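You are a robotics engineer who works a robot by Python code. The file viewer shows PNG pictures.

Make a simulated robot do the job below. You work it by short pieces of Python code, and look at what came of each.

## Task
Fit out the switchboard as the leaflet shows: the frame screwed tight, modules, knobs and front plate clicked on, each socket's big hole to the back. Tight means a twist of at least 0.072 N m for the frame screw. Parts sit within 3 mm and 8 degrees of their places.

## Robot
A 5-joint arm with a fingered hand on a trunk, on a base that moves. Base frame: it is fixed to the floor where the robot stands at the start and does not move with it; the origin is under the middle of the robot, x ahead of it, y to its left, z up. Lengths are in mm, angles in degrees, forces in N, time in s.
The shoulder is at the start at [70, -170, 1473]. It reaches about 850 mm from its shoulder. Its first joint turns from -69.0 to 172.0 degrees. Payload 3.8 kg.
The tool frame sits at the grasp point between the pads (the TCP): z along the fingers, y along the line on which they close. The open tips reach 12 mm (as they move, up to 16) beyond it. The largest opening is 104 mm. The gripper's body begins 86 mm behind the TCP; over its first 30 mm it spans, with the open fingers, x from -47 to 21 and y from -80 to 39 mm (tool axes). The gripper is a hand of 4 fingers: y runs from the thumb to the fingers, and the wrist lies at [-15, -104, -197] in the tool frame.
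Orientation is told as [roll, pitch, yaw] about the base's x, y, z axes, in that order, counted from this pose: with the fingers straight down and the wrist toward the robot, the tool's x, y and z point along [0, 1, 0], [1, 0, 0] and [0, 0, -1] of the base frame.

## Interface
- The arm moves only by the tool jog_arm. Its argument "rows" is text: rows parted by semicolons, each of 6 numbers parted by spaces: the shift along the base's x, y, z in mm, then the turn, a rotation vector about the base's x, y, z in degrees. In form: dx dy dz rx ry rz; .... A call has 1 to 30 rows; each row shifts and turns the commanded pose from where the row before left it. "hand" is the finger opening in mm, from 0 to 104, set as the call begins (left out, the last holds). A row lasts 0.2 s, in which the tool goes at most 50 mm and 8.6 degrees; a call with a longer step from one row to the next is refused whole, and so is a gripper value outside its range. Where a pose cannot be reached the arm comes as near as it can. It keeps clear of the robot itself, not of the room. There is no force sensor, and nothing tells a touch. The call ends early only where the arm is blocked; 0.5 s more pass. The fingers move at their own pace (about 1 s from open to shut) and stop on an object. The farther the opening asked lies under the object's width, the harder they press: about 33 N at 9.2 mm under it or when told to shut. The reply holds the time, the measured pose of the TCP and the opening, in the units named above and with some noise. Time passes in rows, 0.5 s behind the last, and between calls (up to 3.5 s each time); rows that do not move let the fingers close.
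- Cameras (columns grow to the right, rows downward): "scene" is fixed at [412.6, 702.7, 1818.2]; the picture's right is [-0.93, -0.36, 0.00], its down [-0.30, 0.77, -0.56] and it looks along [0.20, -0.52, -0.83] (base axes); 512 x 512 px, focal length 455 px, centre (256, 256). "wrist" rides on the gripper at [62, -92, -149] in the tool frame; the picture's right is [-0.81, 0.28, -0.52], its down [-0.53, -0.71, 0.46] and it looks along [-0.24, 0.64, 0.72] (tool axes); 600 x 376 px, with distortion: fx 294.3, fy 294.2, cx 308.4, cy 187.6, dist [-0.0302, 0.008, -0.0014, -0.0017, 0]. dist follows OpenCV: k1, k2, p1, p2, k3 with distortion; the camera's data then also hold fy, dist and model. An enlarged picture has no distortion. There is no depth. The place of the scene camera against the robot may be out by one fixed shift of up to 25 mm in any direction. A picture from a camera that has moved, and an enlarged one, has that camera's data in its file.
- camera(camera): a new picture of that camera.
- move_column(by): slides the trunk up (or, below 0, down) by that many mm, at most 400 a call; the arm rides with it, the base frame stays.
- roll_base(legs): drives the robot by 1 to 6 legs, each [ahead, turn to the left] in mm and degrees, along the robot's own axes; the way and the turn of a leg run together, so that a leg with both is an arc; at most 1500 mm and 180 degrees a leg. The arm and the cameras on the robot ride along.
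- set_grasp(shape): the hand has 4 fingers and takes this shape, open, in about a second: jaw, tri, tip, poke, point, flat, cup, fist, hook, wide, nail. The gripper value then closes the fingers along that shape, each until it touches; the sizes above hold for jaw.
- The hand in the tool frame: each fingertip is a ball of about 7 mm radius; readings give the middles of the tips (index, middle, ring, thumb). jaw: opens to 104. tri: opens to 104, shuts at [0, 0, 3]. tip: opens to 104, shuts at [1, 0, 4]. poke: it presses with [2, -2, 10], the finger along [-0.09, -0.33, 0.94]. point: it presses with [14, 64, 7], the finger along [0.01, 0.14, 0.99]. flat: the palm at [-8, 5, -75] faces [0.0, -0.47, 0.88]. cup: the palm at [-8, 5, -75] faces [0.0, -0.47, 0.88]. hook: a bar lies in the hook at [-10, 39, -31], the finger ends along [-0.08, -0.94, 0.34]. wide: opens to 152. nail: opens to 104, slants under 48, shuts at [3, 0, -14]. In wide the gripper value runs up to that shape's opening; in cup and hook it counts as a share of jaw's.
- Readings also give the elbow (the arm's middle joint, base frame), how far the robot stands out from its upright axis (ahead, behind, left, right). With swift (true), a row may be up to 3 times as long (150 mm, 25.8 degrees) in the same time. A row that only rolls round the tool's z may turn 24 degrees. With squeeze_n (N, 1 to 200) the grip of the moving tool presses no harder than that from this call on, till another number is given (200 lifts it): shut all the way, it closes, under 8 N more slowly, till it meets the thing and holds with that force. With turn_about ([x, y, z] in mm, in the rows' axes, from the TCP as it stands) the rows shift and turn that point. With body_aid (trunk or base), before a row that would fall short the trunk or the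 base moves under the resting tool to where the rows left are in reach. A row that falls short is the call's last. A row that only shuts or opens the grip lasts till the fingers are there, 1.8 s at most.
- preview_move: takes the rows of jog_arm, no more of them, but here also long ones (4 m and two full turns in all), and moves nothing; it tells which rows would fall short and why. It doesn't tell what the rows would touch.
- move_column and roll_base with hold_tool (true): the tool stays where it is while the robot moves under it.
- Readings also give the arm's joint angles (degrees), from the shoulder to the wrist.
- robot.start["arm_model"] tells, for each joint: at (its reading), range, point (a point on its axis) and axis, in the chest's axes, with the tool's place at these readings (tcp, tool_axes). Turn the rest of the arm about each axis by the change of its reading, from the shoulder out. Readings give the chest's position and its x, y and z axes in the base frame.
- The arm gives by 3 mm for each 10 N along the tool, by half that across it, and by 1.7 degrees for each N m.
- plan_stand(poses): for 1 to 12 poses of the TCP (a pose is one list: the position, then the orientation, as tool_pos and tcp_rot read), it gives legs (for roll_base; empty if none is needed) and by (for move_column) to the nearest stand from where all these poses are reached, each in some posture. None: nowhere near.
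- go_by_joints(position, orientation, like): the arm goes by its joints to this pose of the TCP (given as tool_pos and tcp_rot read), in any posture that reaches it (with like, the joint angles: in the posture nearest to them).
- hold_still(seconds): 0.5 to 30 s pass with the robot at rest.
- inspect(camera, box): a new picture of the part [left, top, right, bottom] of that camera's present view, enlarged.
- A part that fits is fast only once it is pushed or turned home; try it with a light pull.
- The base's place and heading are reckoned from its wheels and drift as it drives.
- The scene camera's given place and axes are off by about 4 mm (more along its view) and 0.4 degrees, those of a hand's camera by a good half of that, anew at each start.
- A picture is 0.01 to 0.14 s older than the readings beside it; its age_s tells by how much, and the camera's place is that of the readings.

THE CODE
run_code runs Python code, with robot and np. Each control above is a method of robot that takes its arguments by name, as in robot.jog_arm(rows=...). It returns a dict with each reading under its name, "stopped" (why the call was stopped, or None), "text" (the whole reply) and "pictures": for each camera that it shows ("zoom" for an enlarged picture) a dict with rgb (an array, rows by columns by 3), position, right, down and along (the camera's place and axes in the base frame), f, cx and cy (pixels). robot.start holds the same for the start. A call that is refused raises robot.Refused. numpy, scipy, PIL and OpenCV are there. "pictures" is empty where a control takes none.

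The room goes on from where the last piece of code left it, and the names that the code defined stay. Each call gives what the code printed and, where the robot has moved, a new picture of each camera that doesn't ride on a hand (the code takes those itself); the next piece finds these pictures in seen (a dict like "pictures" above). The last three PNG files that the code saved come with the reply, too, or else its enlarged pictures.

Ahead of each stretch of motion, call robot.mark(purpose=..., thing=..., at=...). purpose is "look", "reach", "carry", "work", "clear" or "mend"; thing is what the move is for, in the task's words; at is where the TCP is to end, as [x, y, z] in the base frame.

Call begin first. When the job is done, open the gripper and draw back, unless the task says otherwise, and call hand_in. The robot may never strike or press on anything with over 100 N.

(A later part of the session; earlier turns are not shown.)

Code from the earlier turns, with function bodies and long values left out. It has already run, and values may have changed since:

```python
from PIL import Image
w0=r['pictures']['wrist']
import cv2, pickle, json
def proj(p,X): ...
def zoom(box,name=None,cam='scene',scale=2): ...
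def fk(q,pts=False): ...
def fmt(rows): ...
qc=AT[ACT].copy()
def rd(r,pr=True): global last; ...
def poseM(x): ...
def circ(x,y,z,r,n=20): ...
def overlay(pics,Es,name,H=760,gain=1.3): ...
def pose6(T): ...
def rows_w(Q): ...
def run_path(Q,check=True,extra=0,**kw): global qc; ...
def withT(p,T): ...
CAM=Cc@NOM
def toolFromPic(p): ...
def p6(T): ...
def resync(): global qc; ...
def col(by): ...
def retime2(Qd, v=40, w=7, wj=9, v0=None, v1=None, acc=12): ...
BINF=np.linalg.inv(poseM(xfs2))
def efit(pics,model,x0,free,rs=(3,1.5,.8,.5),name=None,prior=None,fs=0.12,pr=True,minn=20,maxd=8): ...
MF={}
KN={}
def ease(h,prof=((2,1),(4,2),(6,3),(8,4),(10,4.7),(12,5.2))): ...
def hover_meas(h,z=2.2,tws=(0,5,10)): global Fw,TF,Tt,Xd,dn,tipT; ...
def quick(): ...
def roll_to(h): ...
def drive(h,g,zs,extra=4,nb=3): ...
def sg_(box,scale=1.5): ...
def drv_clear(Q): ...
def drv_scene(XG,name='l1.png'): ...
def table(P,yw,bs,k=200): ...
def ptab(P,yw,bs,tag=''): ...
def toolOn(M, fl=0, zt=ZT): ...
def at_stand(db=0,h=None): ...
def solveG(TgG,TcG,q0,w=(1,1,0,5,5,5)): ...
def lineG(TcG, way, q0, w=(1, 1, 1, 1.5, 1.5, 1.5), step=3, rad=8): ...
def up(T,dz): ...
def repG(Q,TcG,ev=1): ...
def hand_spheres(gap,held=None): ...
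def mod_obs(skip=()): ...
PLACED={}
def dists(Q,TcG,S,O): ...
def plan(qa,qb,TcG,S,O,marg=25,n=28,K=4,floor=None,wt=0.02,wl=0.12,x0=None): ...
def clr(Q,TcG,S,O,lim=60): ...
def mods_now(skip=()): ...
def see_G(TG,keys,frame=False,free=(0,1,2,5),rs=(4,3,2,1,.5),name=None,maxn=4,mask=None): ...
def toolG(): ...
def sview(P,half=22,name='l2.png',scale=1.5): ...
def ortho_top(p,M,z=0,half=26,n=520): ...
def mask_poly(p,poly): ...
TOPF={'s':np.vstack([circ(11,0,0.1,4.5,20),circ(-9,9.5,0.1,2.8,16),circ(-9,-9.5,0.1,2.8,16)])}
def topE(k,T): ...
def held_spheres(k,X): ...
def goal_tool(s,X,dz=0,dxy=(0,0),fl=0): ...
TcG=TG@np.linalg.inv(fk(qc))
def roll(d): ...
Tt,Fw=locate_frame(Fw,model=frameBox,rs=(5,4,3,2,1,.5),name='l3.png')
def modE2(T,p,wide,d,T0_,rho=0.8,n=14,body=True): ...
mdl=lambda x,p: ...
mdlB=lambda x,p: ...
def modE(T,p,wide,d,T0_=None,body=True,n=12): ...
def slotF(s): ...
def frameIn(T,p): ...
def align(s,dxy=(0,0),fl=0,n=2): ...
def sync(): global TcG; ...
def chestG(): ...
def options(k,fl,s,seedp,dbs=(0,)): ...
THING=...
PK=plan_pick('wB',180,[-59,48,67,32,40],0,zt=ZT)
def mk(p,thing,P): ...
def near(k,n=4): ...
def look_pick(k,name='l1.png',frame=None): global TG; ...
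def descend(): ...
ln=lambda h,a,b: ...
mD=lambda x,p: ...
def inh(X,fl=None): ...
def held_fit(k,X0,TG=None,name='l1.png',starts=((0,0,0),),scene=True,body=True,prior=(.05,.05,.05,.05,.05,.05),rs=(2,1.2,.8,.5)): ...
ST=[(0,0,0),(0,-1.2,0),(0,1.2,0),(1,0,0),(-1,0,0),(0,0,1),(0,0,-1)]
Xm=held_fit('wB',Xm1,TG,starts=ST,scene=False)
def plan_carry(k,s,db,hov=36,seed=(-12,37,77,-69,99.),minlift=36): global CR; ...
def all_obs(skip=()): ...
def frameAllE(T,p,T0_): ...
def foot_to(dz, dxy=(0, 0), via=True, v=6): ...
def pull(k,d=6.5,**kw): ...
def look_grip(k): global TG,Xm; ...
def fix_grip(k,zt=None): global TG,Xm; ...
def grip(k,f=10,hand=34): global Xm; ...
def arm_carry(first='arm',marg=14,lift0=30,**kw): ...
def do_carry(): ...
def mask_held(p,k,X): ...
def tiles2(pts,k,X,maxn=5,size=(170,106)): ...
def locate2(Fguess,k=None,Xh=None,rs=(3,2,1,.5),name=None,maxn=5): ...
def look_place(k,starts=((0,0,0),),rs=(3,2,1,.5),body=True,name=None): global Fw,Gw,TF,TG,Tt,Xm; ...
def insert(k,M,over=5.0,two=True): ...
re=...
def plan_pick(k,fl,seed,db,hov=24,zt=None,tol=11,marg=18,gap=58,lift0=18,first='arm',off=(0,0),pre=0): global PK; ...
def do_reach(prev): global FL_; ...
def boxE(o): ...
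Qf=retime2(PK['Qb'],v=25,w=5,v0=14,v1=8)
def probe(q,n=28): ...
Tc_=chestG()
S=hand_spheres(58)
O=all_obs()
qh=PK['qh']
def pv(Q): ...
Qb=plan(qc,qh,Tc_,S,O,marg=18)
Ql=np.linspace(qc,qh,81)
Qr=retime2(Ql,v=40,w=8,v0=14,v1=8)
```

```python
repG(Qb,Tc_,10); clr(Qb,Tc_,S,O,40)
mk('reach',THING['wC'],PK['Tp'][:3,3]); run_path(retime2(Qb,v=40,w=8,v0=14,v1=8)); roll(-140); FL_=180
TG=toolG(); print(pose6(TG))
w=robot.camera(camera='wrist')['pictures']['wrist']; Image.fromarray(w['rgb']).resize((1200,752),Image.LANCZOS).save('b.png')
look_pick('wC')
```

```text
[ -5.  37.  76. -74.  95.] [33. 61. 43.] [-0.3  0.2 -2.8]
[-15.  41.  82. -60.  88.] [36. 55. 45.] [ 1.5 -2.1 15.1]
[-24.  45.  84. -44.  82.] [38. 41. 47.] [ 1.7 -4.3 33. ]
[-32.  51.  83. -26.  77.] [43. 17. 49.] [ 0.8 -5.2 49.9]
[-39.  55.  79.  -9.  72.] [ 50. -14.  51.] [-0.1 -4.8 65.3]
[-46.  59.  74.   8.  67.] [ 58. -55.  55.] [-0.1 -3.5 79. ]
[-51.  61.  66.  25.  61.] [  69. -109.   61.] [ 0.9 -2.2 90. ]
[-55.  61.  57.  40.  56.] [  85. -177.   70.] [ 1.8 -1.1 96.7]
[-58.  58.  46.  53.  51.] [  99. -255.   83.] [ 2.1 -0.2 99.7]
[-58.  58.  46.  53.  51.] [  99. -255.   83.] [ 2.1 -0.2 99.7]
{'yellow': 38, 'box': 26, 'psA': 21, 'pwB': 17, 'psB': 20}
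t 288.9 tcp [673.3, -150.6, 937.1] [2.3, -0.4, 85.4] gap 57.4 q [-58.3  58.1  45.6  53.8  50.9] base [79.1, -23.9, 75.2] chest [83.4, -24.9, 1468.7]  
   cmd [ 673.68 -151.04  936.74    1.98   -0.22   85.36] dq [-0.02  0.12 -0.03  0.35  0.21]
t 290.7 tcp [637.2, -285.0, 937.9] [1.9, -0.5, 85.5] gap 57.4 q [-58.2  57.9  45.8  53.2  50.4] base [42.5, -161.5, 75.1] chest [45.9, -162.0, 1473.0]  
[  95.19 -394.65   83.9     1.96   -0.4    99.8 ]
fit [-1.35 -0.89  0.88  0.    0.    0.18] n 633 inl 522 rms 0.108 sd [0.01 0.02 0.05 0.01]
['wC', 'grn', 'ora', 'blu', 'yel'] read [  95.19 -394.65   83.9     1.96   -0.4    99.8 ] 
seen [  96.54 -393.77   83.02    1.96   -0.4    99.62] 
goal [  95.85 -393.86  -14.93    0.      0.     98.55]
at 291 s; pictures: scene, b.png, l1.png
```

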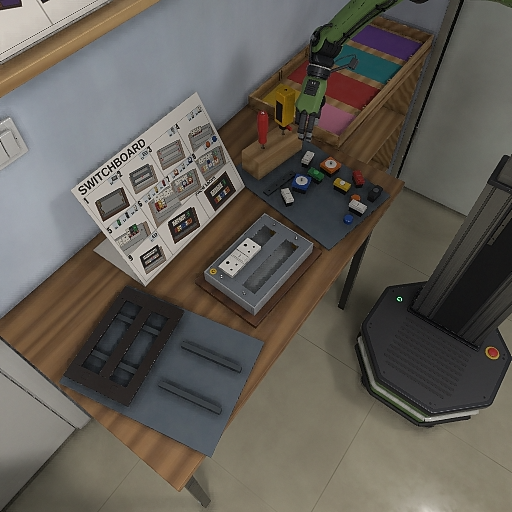

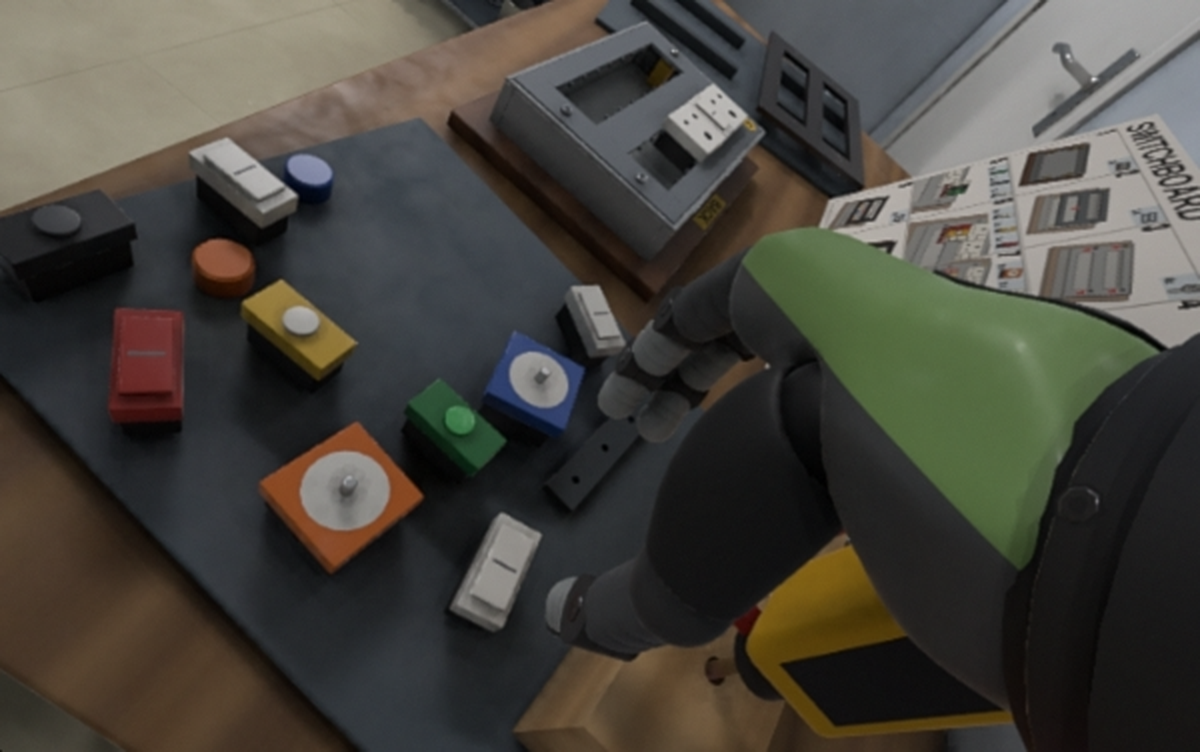

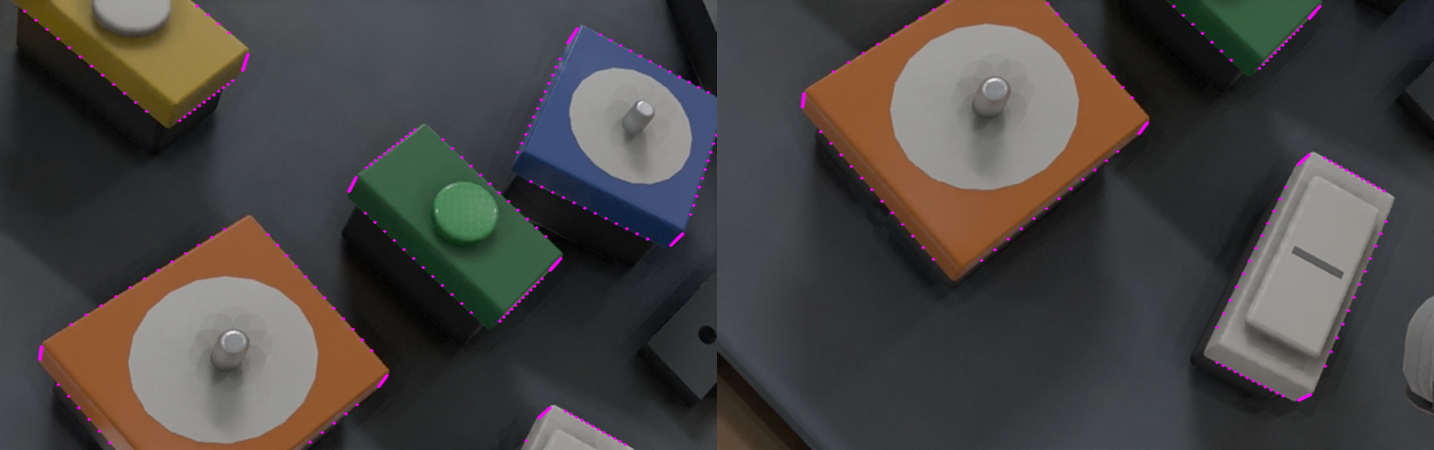

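```python
def wz(P,half=32,TG_=None,scale=1.5):
    TG_=TG if TG_ is None else TG_; base=withT({k:v for k,v in w0.items() if k!='rgb'},TG_@CAM); u=proj(base,np.array(P,float)); u=np.clip(u,[half*1.6,half],[600-half*1.6,376-half])
    return withT(zoom([u[0]-half*1.6,u[1]-half,u[0]+half*1.6,u[1]+half],None,'wrist',scale),TG_@CAM)
V1={k:wz(MF[k][:3],45) for k in('grn','yel','red','blk','blu','ora','wA')}; V1.update({k:wz(np.r_[KN[k][:2],-38],32) for k in KN}); V1TG=TG.copy()
ims=[ortho_top(V1[k],poseM(MF[k]),z=z,half=26,n=416) for k,z in(('grn',2),('yel',2),('red',3),('blk',2),('blu',0),('ora',0))]
Image.fromarray(np.vstack([np.hstack(ims[:3]),np.hstack(ims[3:])])).save('a.png')
Image.fromarray(np.hstack([cv2.resize(V1[k]['rgb'],(800,500)) for k in KN])).save('b.png'); print(KN)
```

```text
{'kb': array([-115.51, -273.29,  -39.82,   12.77,   13.49]), 'ko': array([ -95.12, -349.75,  -40.56,   12.47,   16.52])}
at 291 s; pictures: a.png, b.png
```

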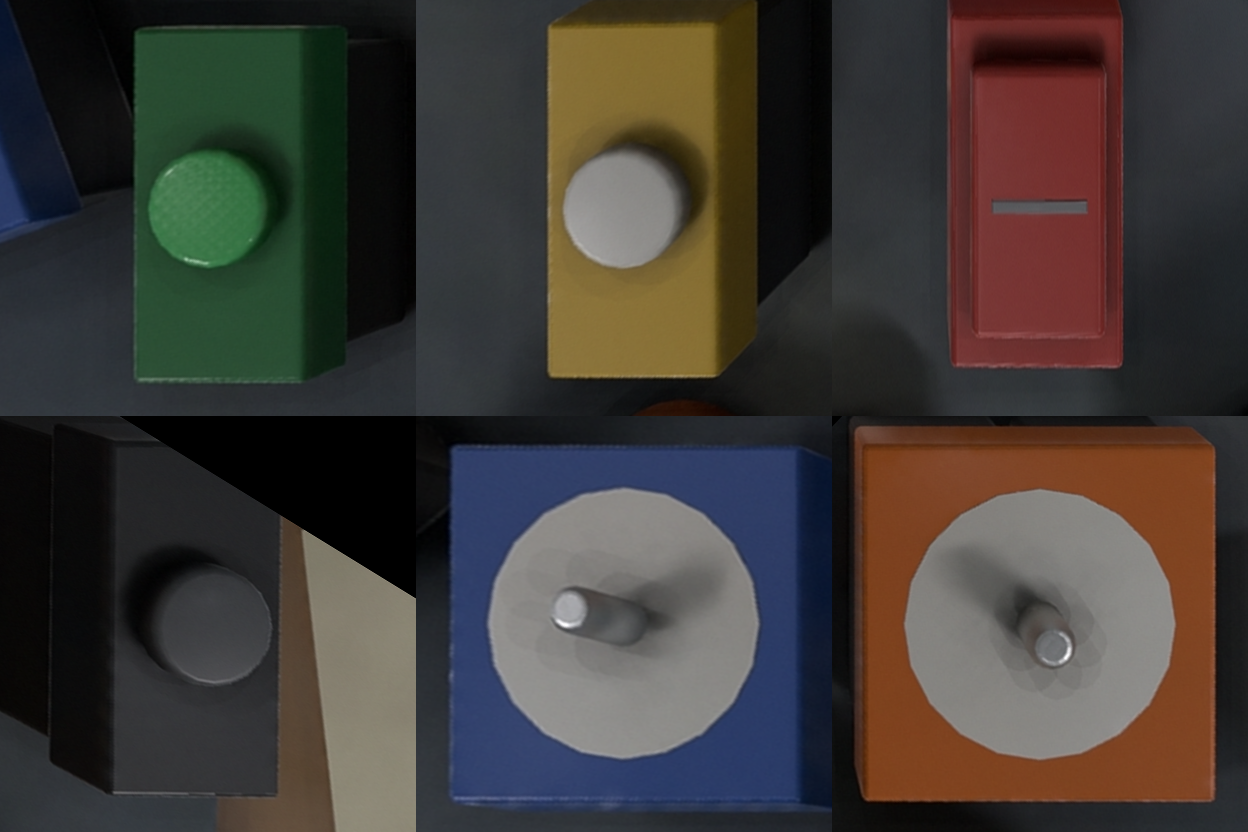

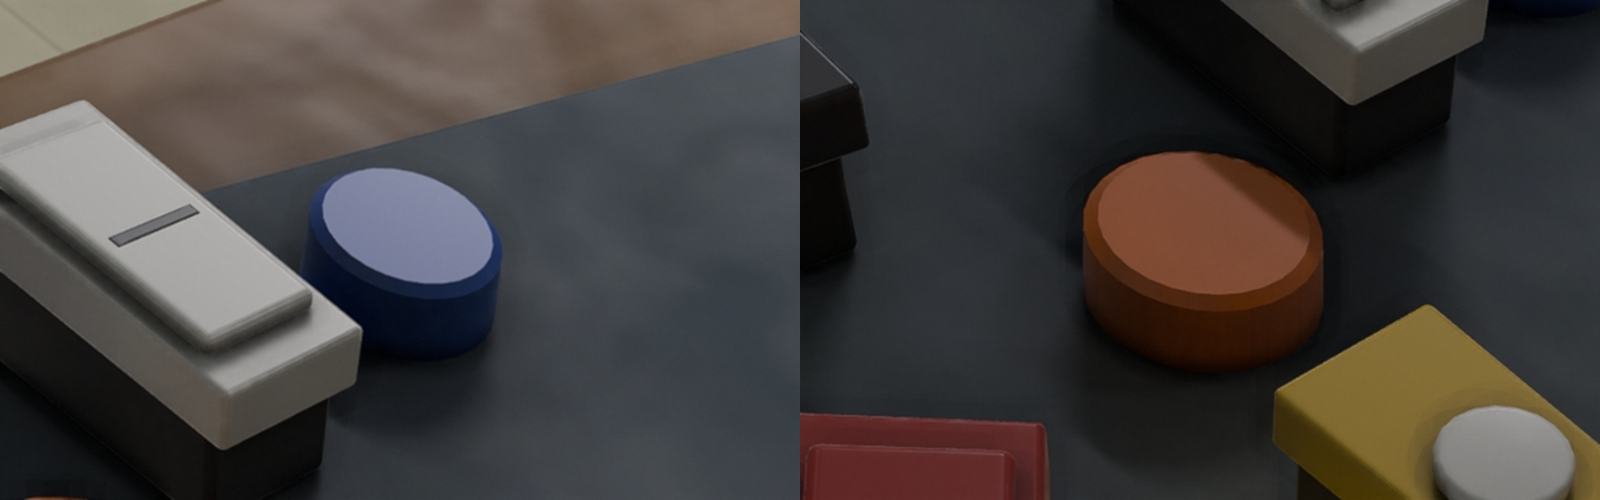

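```python
TOPF['d']=circ(0,0,0.1,17.0,40); TOPF['red']=TOPF['w']
col(-(TG[2,3]-(PK['Tp'][2,3]+13))); look_pick('wC')
```

```text
t 292.2 tcp [637.9, -285.1, 854.4] [1.8, -0.2, 85.5] gap 57.4 q [-58.2  57.9  45.8  53.3  50.5] base [42.5, -161.4, 75.2] chest [46.6, -159.4, 1387.2]  
fit [-0.84 -0.74  0.28  0.    0.    0.23] n 351 inl 311 rms 0.107 sd [0.02 0.03 0.04 0.02]
['wC', 'grn', 'ora', 'yel', 'red'] read [  95.2  -392.94   -0.7     2.07   -0.35   99.93] 
seen [  96.04 -392.2    -0.98    2.07   -0.35   99.69] 
goal [  95.85 -393.86  -14.93    0.      0.     98.55]
at 292 s; pictures: scene, l1.png
```

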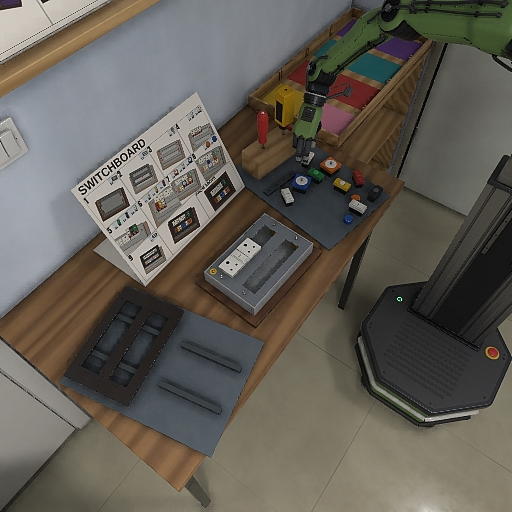

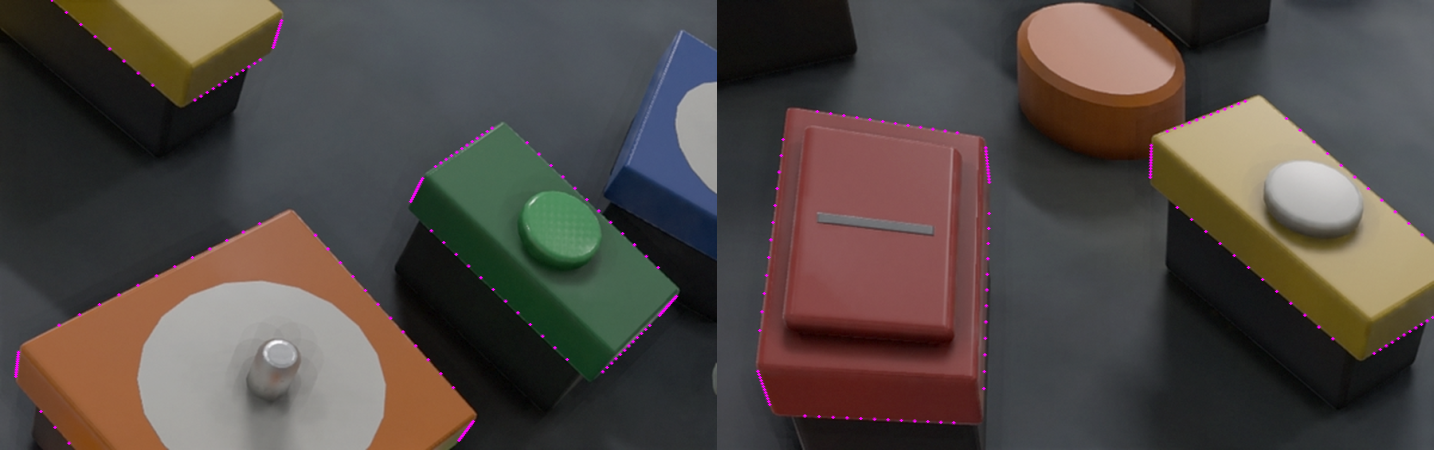

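```python
def descend(bias=0.8):
    sync(); Tp=up(PK['Tp'],-bias); A=TcG@fk(qc); Qd=lineG(TcG,[up(Tp,max(8,(A[2,3]-Tp[2,3])*.55)),Tp],qc,step=1.5,rad=6); print('end',pose6(TcG@fk(Qd[-1])))
    run_path(retime2(Qd,v=9,w=3,v0=6,v1=3))
descend(); look_grip('wC')
```

```text
end [  95.7  -393.85  -15.53   -0.38    0.02   98.33]
t 293.6 tcp [637.2, -285.6, 838.8] [-0.7, -0.1, 84.0] gap 57.4 q [-56.4  55.8  46.   49.7  48.3] base [42.5, -161.4, 75.2] chest [47.1, -159.3, 1387.1]  
   cmd [ 636.21 -285.49  839.79   -0.55    0.05   84.15] dq [ 0.24 -0.17 -0.16 -0.05 -0.07]
fit [-0.46 -0.68  1.25  0.    0.    0.25] n 429 inl 385 rms 0.109 sd [0.02 0.03 0.04 0.02]
['wC', 'grn', 'ora', 'yel', 'red'] read [  95.74 -393.81  -15.32   -0.49   -0.1    98.46] 
seen [  96.21 -393.14  -16.58   -0.49   -0.1    98.2 ] 
goal [  95.85 -393.86  -14.93    0.      0.     98.55]
n 95 sd [0.12 0.07 0.19 0.04 0.04 0.1 ]
by neighbours [ 0.66 -0.44  0.86 -0.49 -0.1   0.35] own [ 0.78 -0.67  0.86 -0.49 -0.1   0.35]
at 294 s; pictures: scene, l1.png
```

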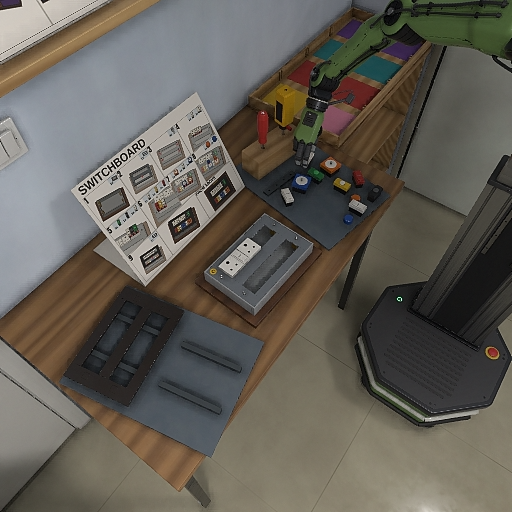

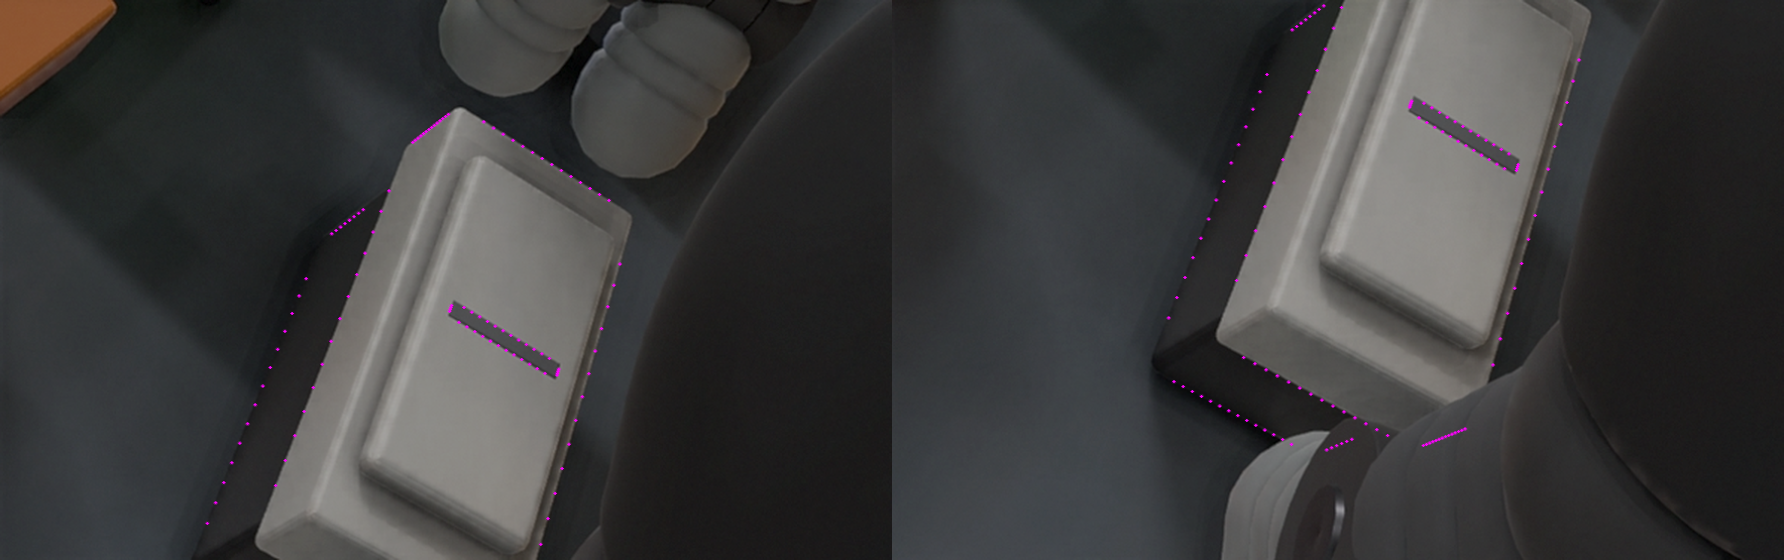

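```python
fix_grip('wC',0.8); look_grip('wC')
```

```text
t 294.3 tcp [637.0, -286.8, 841.5] [-0.5, 0.0, 84.2] gap 57.4 q [-56.6  55.9  45.8  50.2  48.4] base [42.5, -161.5, 75.2] chest [47.1, -159.4, 1387.1]  
   cmd [ 635.61 -286.    840.72   -0.32    0.04   84.23] dq [ 0.22 -0.16 -0.37  0.17 -0.12]
fit [ 0.42 -1.48 -0.02  0.    0.    0.25] n 449 inl 416 rms 0.092 sd [0.01 0.03 0.03 0.01]
['wC', 'grn', 'ora', 'yel', 'red'] read [  96.82 -396.32  -14.85   -0.39   -0.09   98.54] 
seen [  96.4  -394.84  -14.83   -0.39   -0.09   98.29] 
goal [  95.85 -393.86  -14.93    0.      0.     98.55]
n 91 sd [0.13 0.08 0.2  0.04 0.04 0.1 ]
by neighbours [-1.05 -0.41 -0.89 -0.39 -0.09  0.26] own [-0.94 -0.62 -0.78 -0.39 -0.09  0.23]
at 294 s; pictures: scene, l1.png
```

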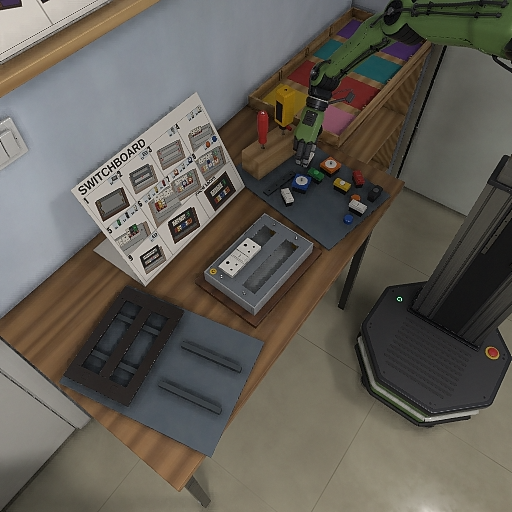

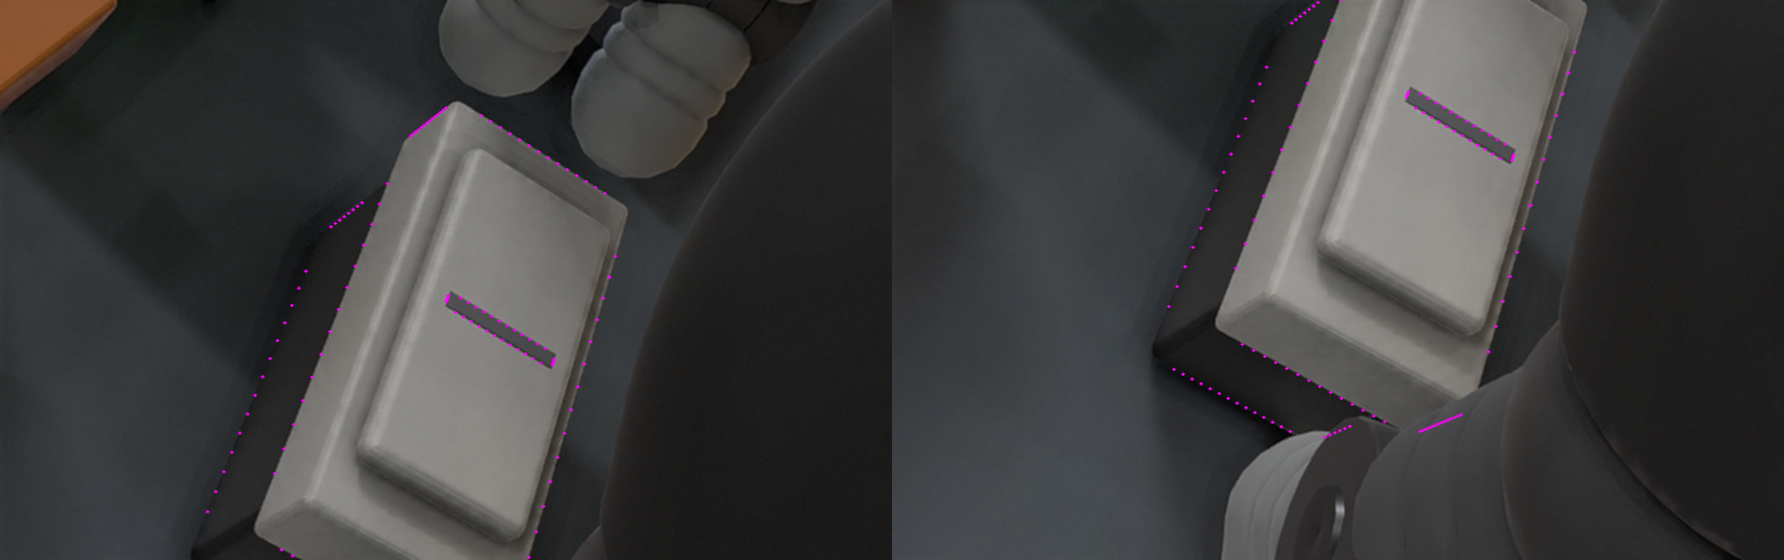

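```python
grip('wC',f=10,hand=37)
plan_carry('wC','B4',0,minlift=45); arm_carry('arm',marg=16)
```

```text
t 295.8 tcp [636.7, -286.4, 841.8] [-0.4, 0.0, 84.2] gap 38.8 q [-56.7  56.   45.9  50.2  48.5] base [42.5, -161.5, 75.2] chest [47.0, -159.3, 1387.1]  
[[8.9, 26.0, 4.5], [-8.6, 25.9, 4.3], [-25.0, -6.6, -60.1], [0.1, -28.1, 3.4]]
n 90 sd [0.21 0.14 0.37 0.25 0.24 0.17]
in hand [ 0.6  -0.01 -1.24  0.55 -2.18 -1.47]
lift 45 then -31.8 h place 1378 [ -3.  40.  88. -86.  93.] [ 27.92 -40.41  48.13   0.33  -3.13  -1.71]
[-57.  56.  46.  50.  48.] [  96. -395.   30.] [-0.4 -0.1 98.3]
[-57.  58.  58.  25.  58.] [ 106. -368.    4.] [-5.   7.7 85.5]
[-58.  66.  70.  11.  67.] [ 103. -285.   23.] [-6.3  7.8 83. ]
[-55.  73.  81.   2.  75.] [  70. -184.   53.] [-4.   3.3 83.5]
[-46.  69.  89. -13.  80.] [  43. -116.   69.] [-2.6 -3.8 72.4]
[-34.  58.  94. -35.  83.] [ 33. -78.  70.] [-0.2 -8.5 51.5]
[-22.  50.  95. -55.  85.] [ 29. -57.  71.] [ 1.7 -8.3 32.1]
[-13.  45.  92. -71.  88.] [ 36. -45.  78.] [ 1.8 -6.7 15.3]
[ -3.  40.  88. -86.  93.] [ 28. -40.  80.] [ 0.3 -3.1 -1.7]
[ -3.  40.  88. -86.  93.] [ 28. -40.  80.] [ 0.3 -3.1 -1.7]
{'yellow': 14, 'chuck': 22, 'box': 27, 'table': 15, 'wD': 15, 'grn': 26, 'blu': 12}
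at 296 s; pictures: scene, l1.png
```

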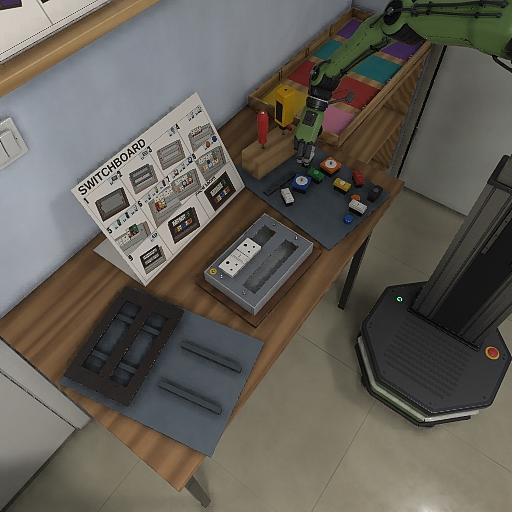

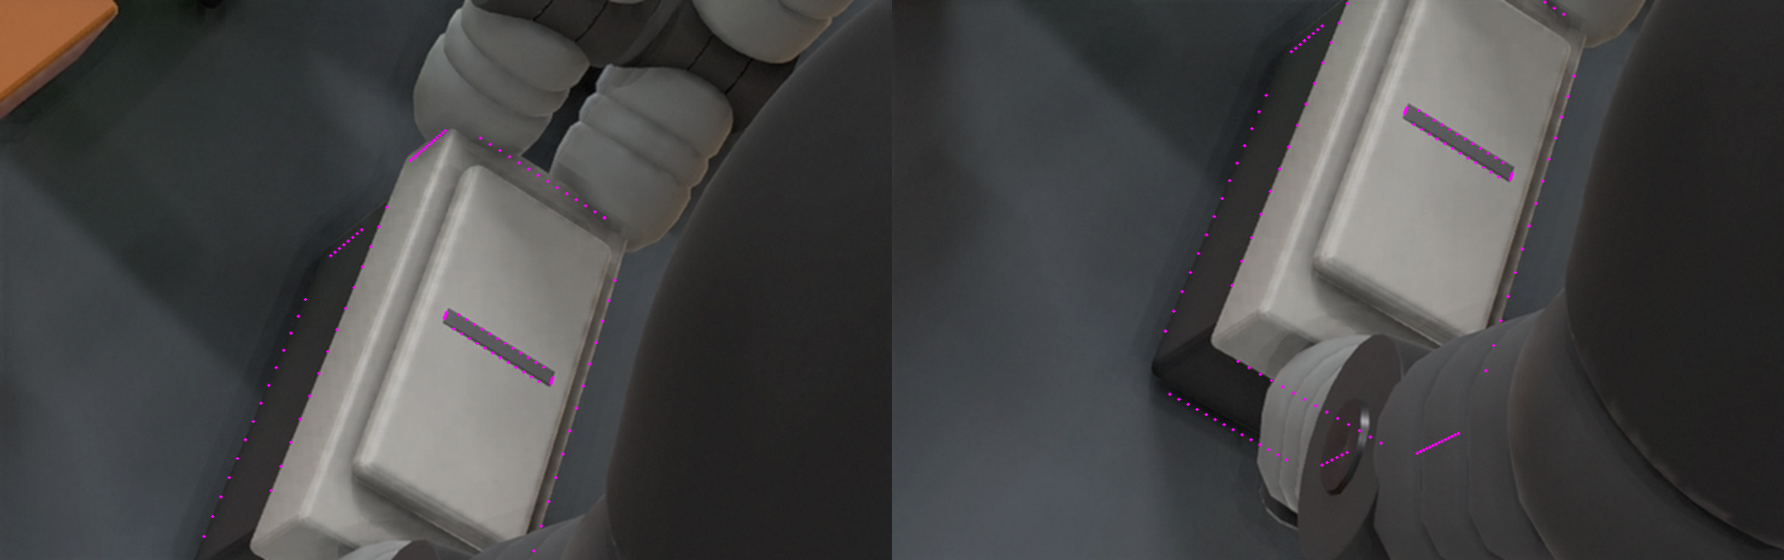

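```python
plan_carry('wC','B4',0,minlift=66); arm_carry('arm',marg=18,floor=lambda t:50)
```

```text
lift 66 then -52.8 h place 1378 [ -3.  40.  88. -86.  93.] [ 27.92 -40.41  48.13   0.33  -3.13  -1.71]
[-57.  56.  46.  50.  48.] [  96. -395.   51.] [-0.4 -0.1 98.3]
[-60.  60.  57.  41.  53.] [  79. -359.   50.] [ 1.5  2.3 99.1]
[-59.  66.  67.  29.  59.] [  69. -285.   55.] [ 1.1  2.8 97.6]
[-53.  70.  76.  14.  67.] [  60. -192.   70.] [-1.3  0.2 91.2]
[-46.  68.  85.  -5.  74.] [  47. -121.   84.] [-2.6 -4.5 78.6]
[-36.  61.  92. -26.  79.] [ 35. -81.  90.] [-1.3 -8.5 60.5]
[-25.  52.  95. -48.  83.] [ 31. -56.  94.] [ 1.1 -9.2 39.1]
[-14.  45.  93. -69.  87.] [ 33. -43.  97.] [ 2.1 -6.8 17.9]
[ -3.  40.  88. -86.  93.] [ 28. -40. 101.] [ 0.3 -3.1 -1.7]
[ -3.  40.  88. -86.  93.] [ 28. -40. 101.] [ 0.3 -3.1 -1.7]
{'yellow': 16, 'blu': 29}
at 296 s; pictures: none, as the robot has not moved
```

```python
def blend(Q):
    Q=np.array(Q); resync(); t=np.linspace(0,1,len(Q))[:,None]; return Q+(qc-Q[0])*(1-t)**2
def go(Q,hand=None,**kw):
    for tr in range(4):
        Qr=retime2(blend(Q),**kw)
        if len(Qr)>31 or pv(Qr).startswith('every'): break
        rd(robot.hold_still(seconds=0.5),False) if tr==2 else None
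    return run_path(Qr,**({} if hand is None else dict(hand=hand)))
def do_carry():
    mk('carry',THING[CR['k']]+' to its slot',CR['Tg'][:3,3])
    if CR['lift']: col(CR['lift'])
    if CR['db'] and CR['first']!='arm':
        if len(CR['Qa'])>1: go(CR['Qa'],v=14,v0=6,v1=6)
        roll(CR['db']); go(CR['Q'],v=40,w=8,v0=12,v1=7)
    else: go(np.vstack([CR['Qa'],CR['Q'][1:]]),v=40,w=8,v0=8,v1=7)
    if CR['db'] and CR['first']=='arm':
        roll(CR['db'])
        if not CR['rest']: rd(robot.hold_still(seconds=0.5),False)
    if CR['rest']: col(CR['rest'])
do_carry(); M=look_place('wC',starts=ST,rs=(5,4,3,2,1,.5),name='a.png')
```

```text
t 297.1 tcp [635.1, -287.2, 906.1] [-0.6, 0.0, 84.1] gap 38.5 q [-56.6  55.8  46.   49.9  48.2] base [42.5, -161.5, 75.2] chest [46.9, -159.1, 1453.9]  
t 302.6 tcp [655.6, 75.6, 956.0] [0.4, -3.3, -15.8] gap 39.0 q [ -2.9  40.2  88.1 -86.3  92.9] base [42.5, -161.4, 75.2] chest [47.0, -159.2, 1453.3]  
   cmd [656.18  74.06 956.3    0.24  -3.12 -15.84] dq [-0.08  0.06  0.36 -0.22  0.1 ]
t 303.8 tcp [655.3, 74.5, 904.6] [0.4, -3.2, -15.7] gap 39.0 q [ -2.9  40.3  88.1 -86.1  92.8] base [42.5, -161.4, 75.2] chest [46.8, -159.3, 1399.8]  
fit [-0.27  1.55 -3.56 -0.16 -0.    0.21] n 126 inl 125 rms 0.062 sd [0.02 0.11 0.07 0.08 0.06 0.03]
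n 104 sd [0.1  0.06 0.17 0.23 0.16 0.12]
in hand [-0.65  1.07 -3.61 -1.97 -0.11 -0.59] 
module [ 34.25 -36.45  49.96   2.51  -2.99   0.98] foot [ 35.79 -35.11  20.03] slot [ 36.   -33.75]
at 304 s; pictures: scene, a.png, l1.png
```

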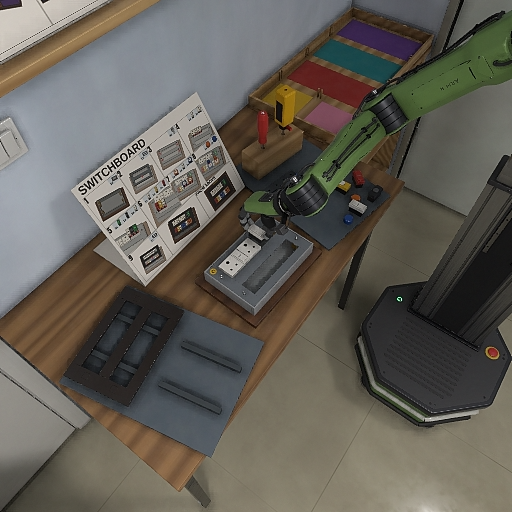

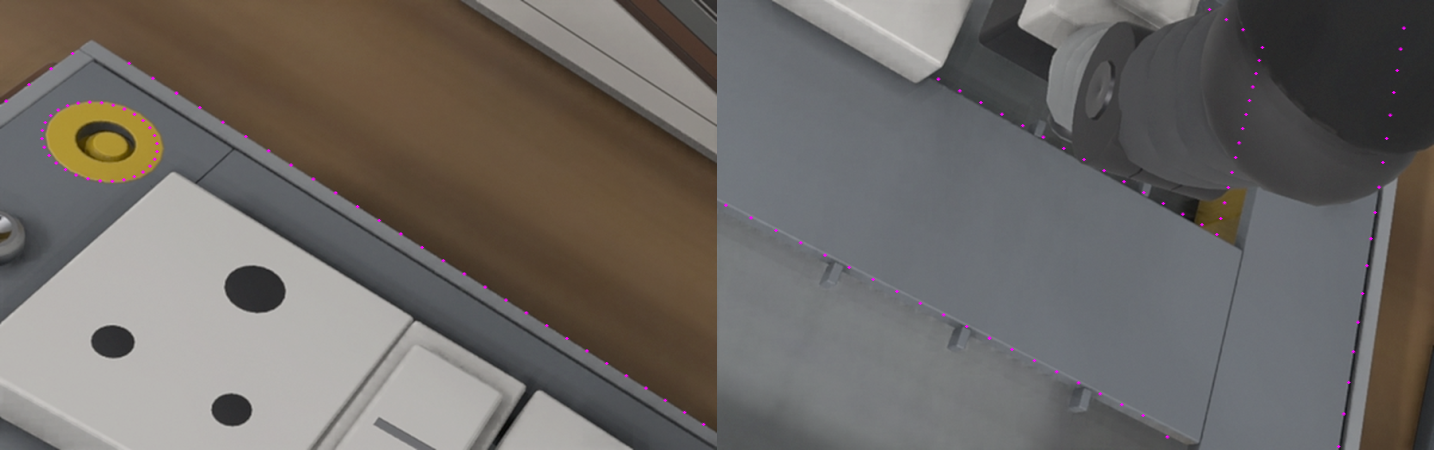

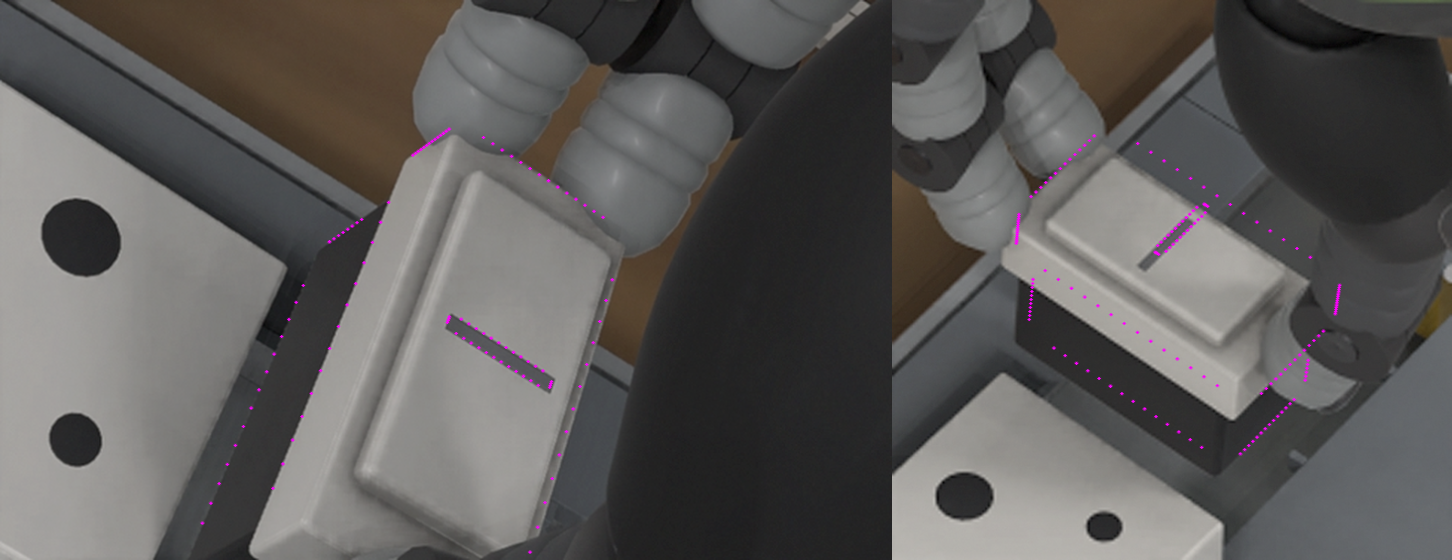

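```python
def locate2(Fguess,k=None,Xh=None,rs=(3,2,1,.5),name=None,maxn=5):
    w=robot.camera(camera='wrist')['pictures']['wrist']; Tt=toolFromPic(w); X=np.linalg.inv(Tt)@Fguess
    E=frameAllE(X,{'position':CAM[:3,3],'along':CAM[:3,2]},X); ps=tiles2(E[:,:3],k,Xh,maxn); mdl=lambda x,p:frameAllE(X@poseM(x),p,X)
    md2=lambda x,p:np.vstack([mdl(x,p)]+[e for j,M in PLACED.items() for e in topE(j,X@poseM(x)@M)])
    best=None; sts=[(0,0,0)]+([(0,4,0),(0,-4,0),(3,0,0),(-3,0,0),(0,0,3),(0,0,-3)] if rs[0]>3 else [(0,2,0),(0,-2,0)])
    for d in sts:
        try:
            x=efit(ps,md2,np.r_[d,0,0,0.],(0,1,2,5),rs=rs,pr=False,maxd=10); x=efit(ps,mdl,x,range(6),rs=(.6,.4),prior=lambda y:y[3:5]*1.0,pr=False)
        except RuntimeError: continue
        if best is None or efit.n>best[0]: best=(efit.n,x,efit.sd)
    x=best[1]; print('frame fit',x,'inl',best[0],'sd',best[2])
    if name: overlay(ps[:2],[md2(x,p) for p in ps[:2]],name,H=450)
    return Tt,Tt@X@poseM(x)
M=look_place('wC',starts=ST+[(0,0,2),(0,0,-2)],rs=(5,4,3,2,1,.5),name='a.png')
```

```text
frame fit [-1.96 -2.38  3.71  0.33  0.51  0.13] inl 143 sd [0.03 0.1  0.11 0.09 0.12 0.04]
n 163 sd [0.1  0.08 0.16 0.15 0.14 0.16]
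in hand [ 0.94  0.1  -0.89 -0.86  1.1   0.02] 
module [ 33.94 -32.97  49.38   0.92  -4.71   1.49] foot [ 36.39 -32.42  19.48] slot [ 36.   -33.75]
at 304 s; pictures: a.png, l1.png
```

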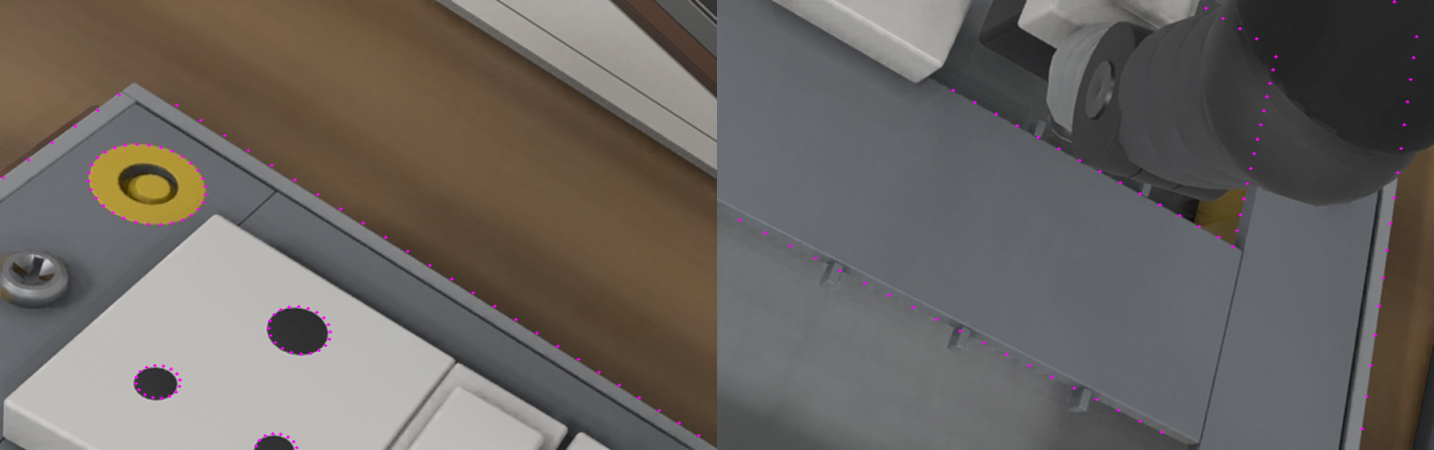

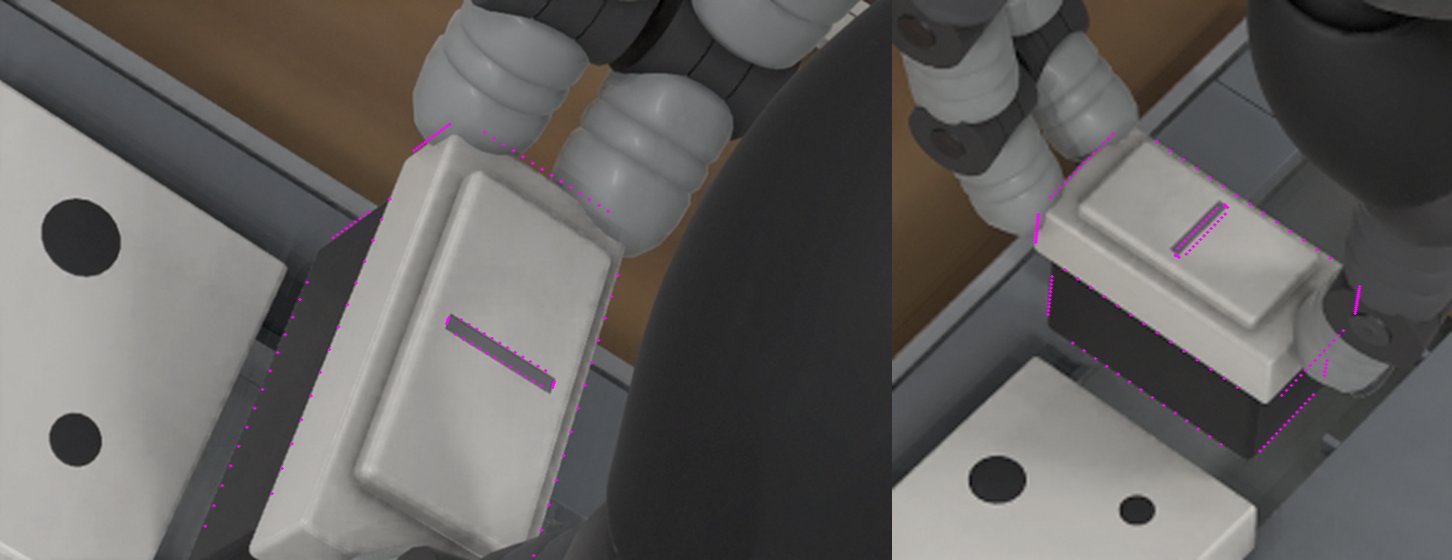

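```python
print(p6(Fw)); Tt,F=locate2(Fw,'wC',Xm,rs=(2,1.5,1,.5)); X=np.linalg.inv(Tt)@F; print(p6(F), p6(np.linalg.inv(F)@Tt))
E=frameAllE(X,{'position':CAM[:3,3],'along':CAM[:3,2]},X); ps=tiles2(E[:,:3],'wC',Xm,6)
md2=lambda X,p:np.vstack([frameAllE(X,p,X)]+[e for j,M in PLACED.items() for e in topE(j,X@M)])
overlay(ps[:2],[md2(X,p) for p in ps[:2]],'a.png',H=560); overlay(ps[2:4],[md2(X,p) for p in ps[2:4]],'b.png',H=560)
if len(ps)>4: overlay(ps[4:6],[md2(X,p) for p in ps[4:6]],'c.png',H=560)
print(p6(BINF))
```

```text
[631.06 117.01 853.8    0.06   0.03 -17.05]
frame fit [-0.41 -0.13  0.66  0.56  0.81  0.12] inl 135 sd [0.03 0.07 0.09 0.07 0.1  0.03]
[630.63 117.   854.47   0.62   0.85 -16.93] [ 35.15 -32.28  50.53 175.94   0.27  91.36]
[ 1.03 -0.99 -0.85  0.    0.    0.01]
at 304 s; pictures: a.png, b.png, c.png
```

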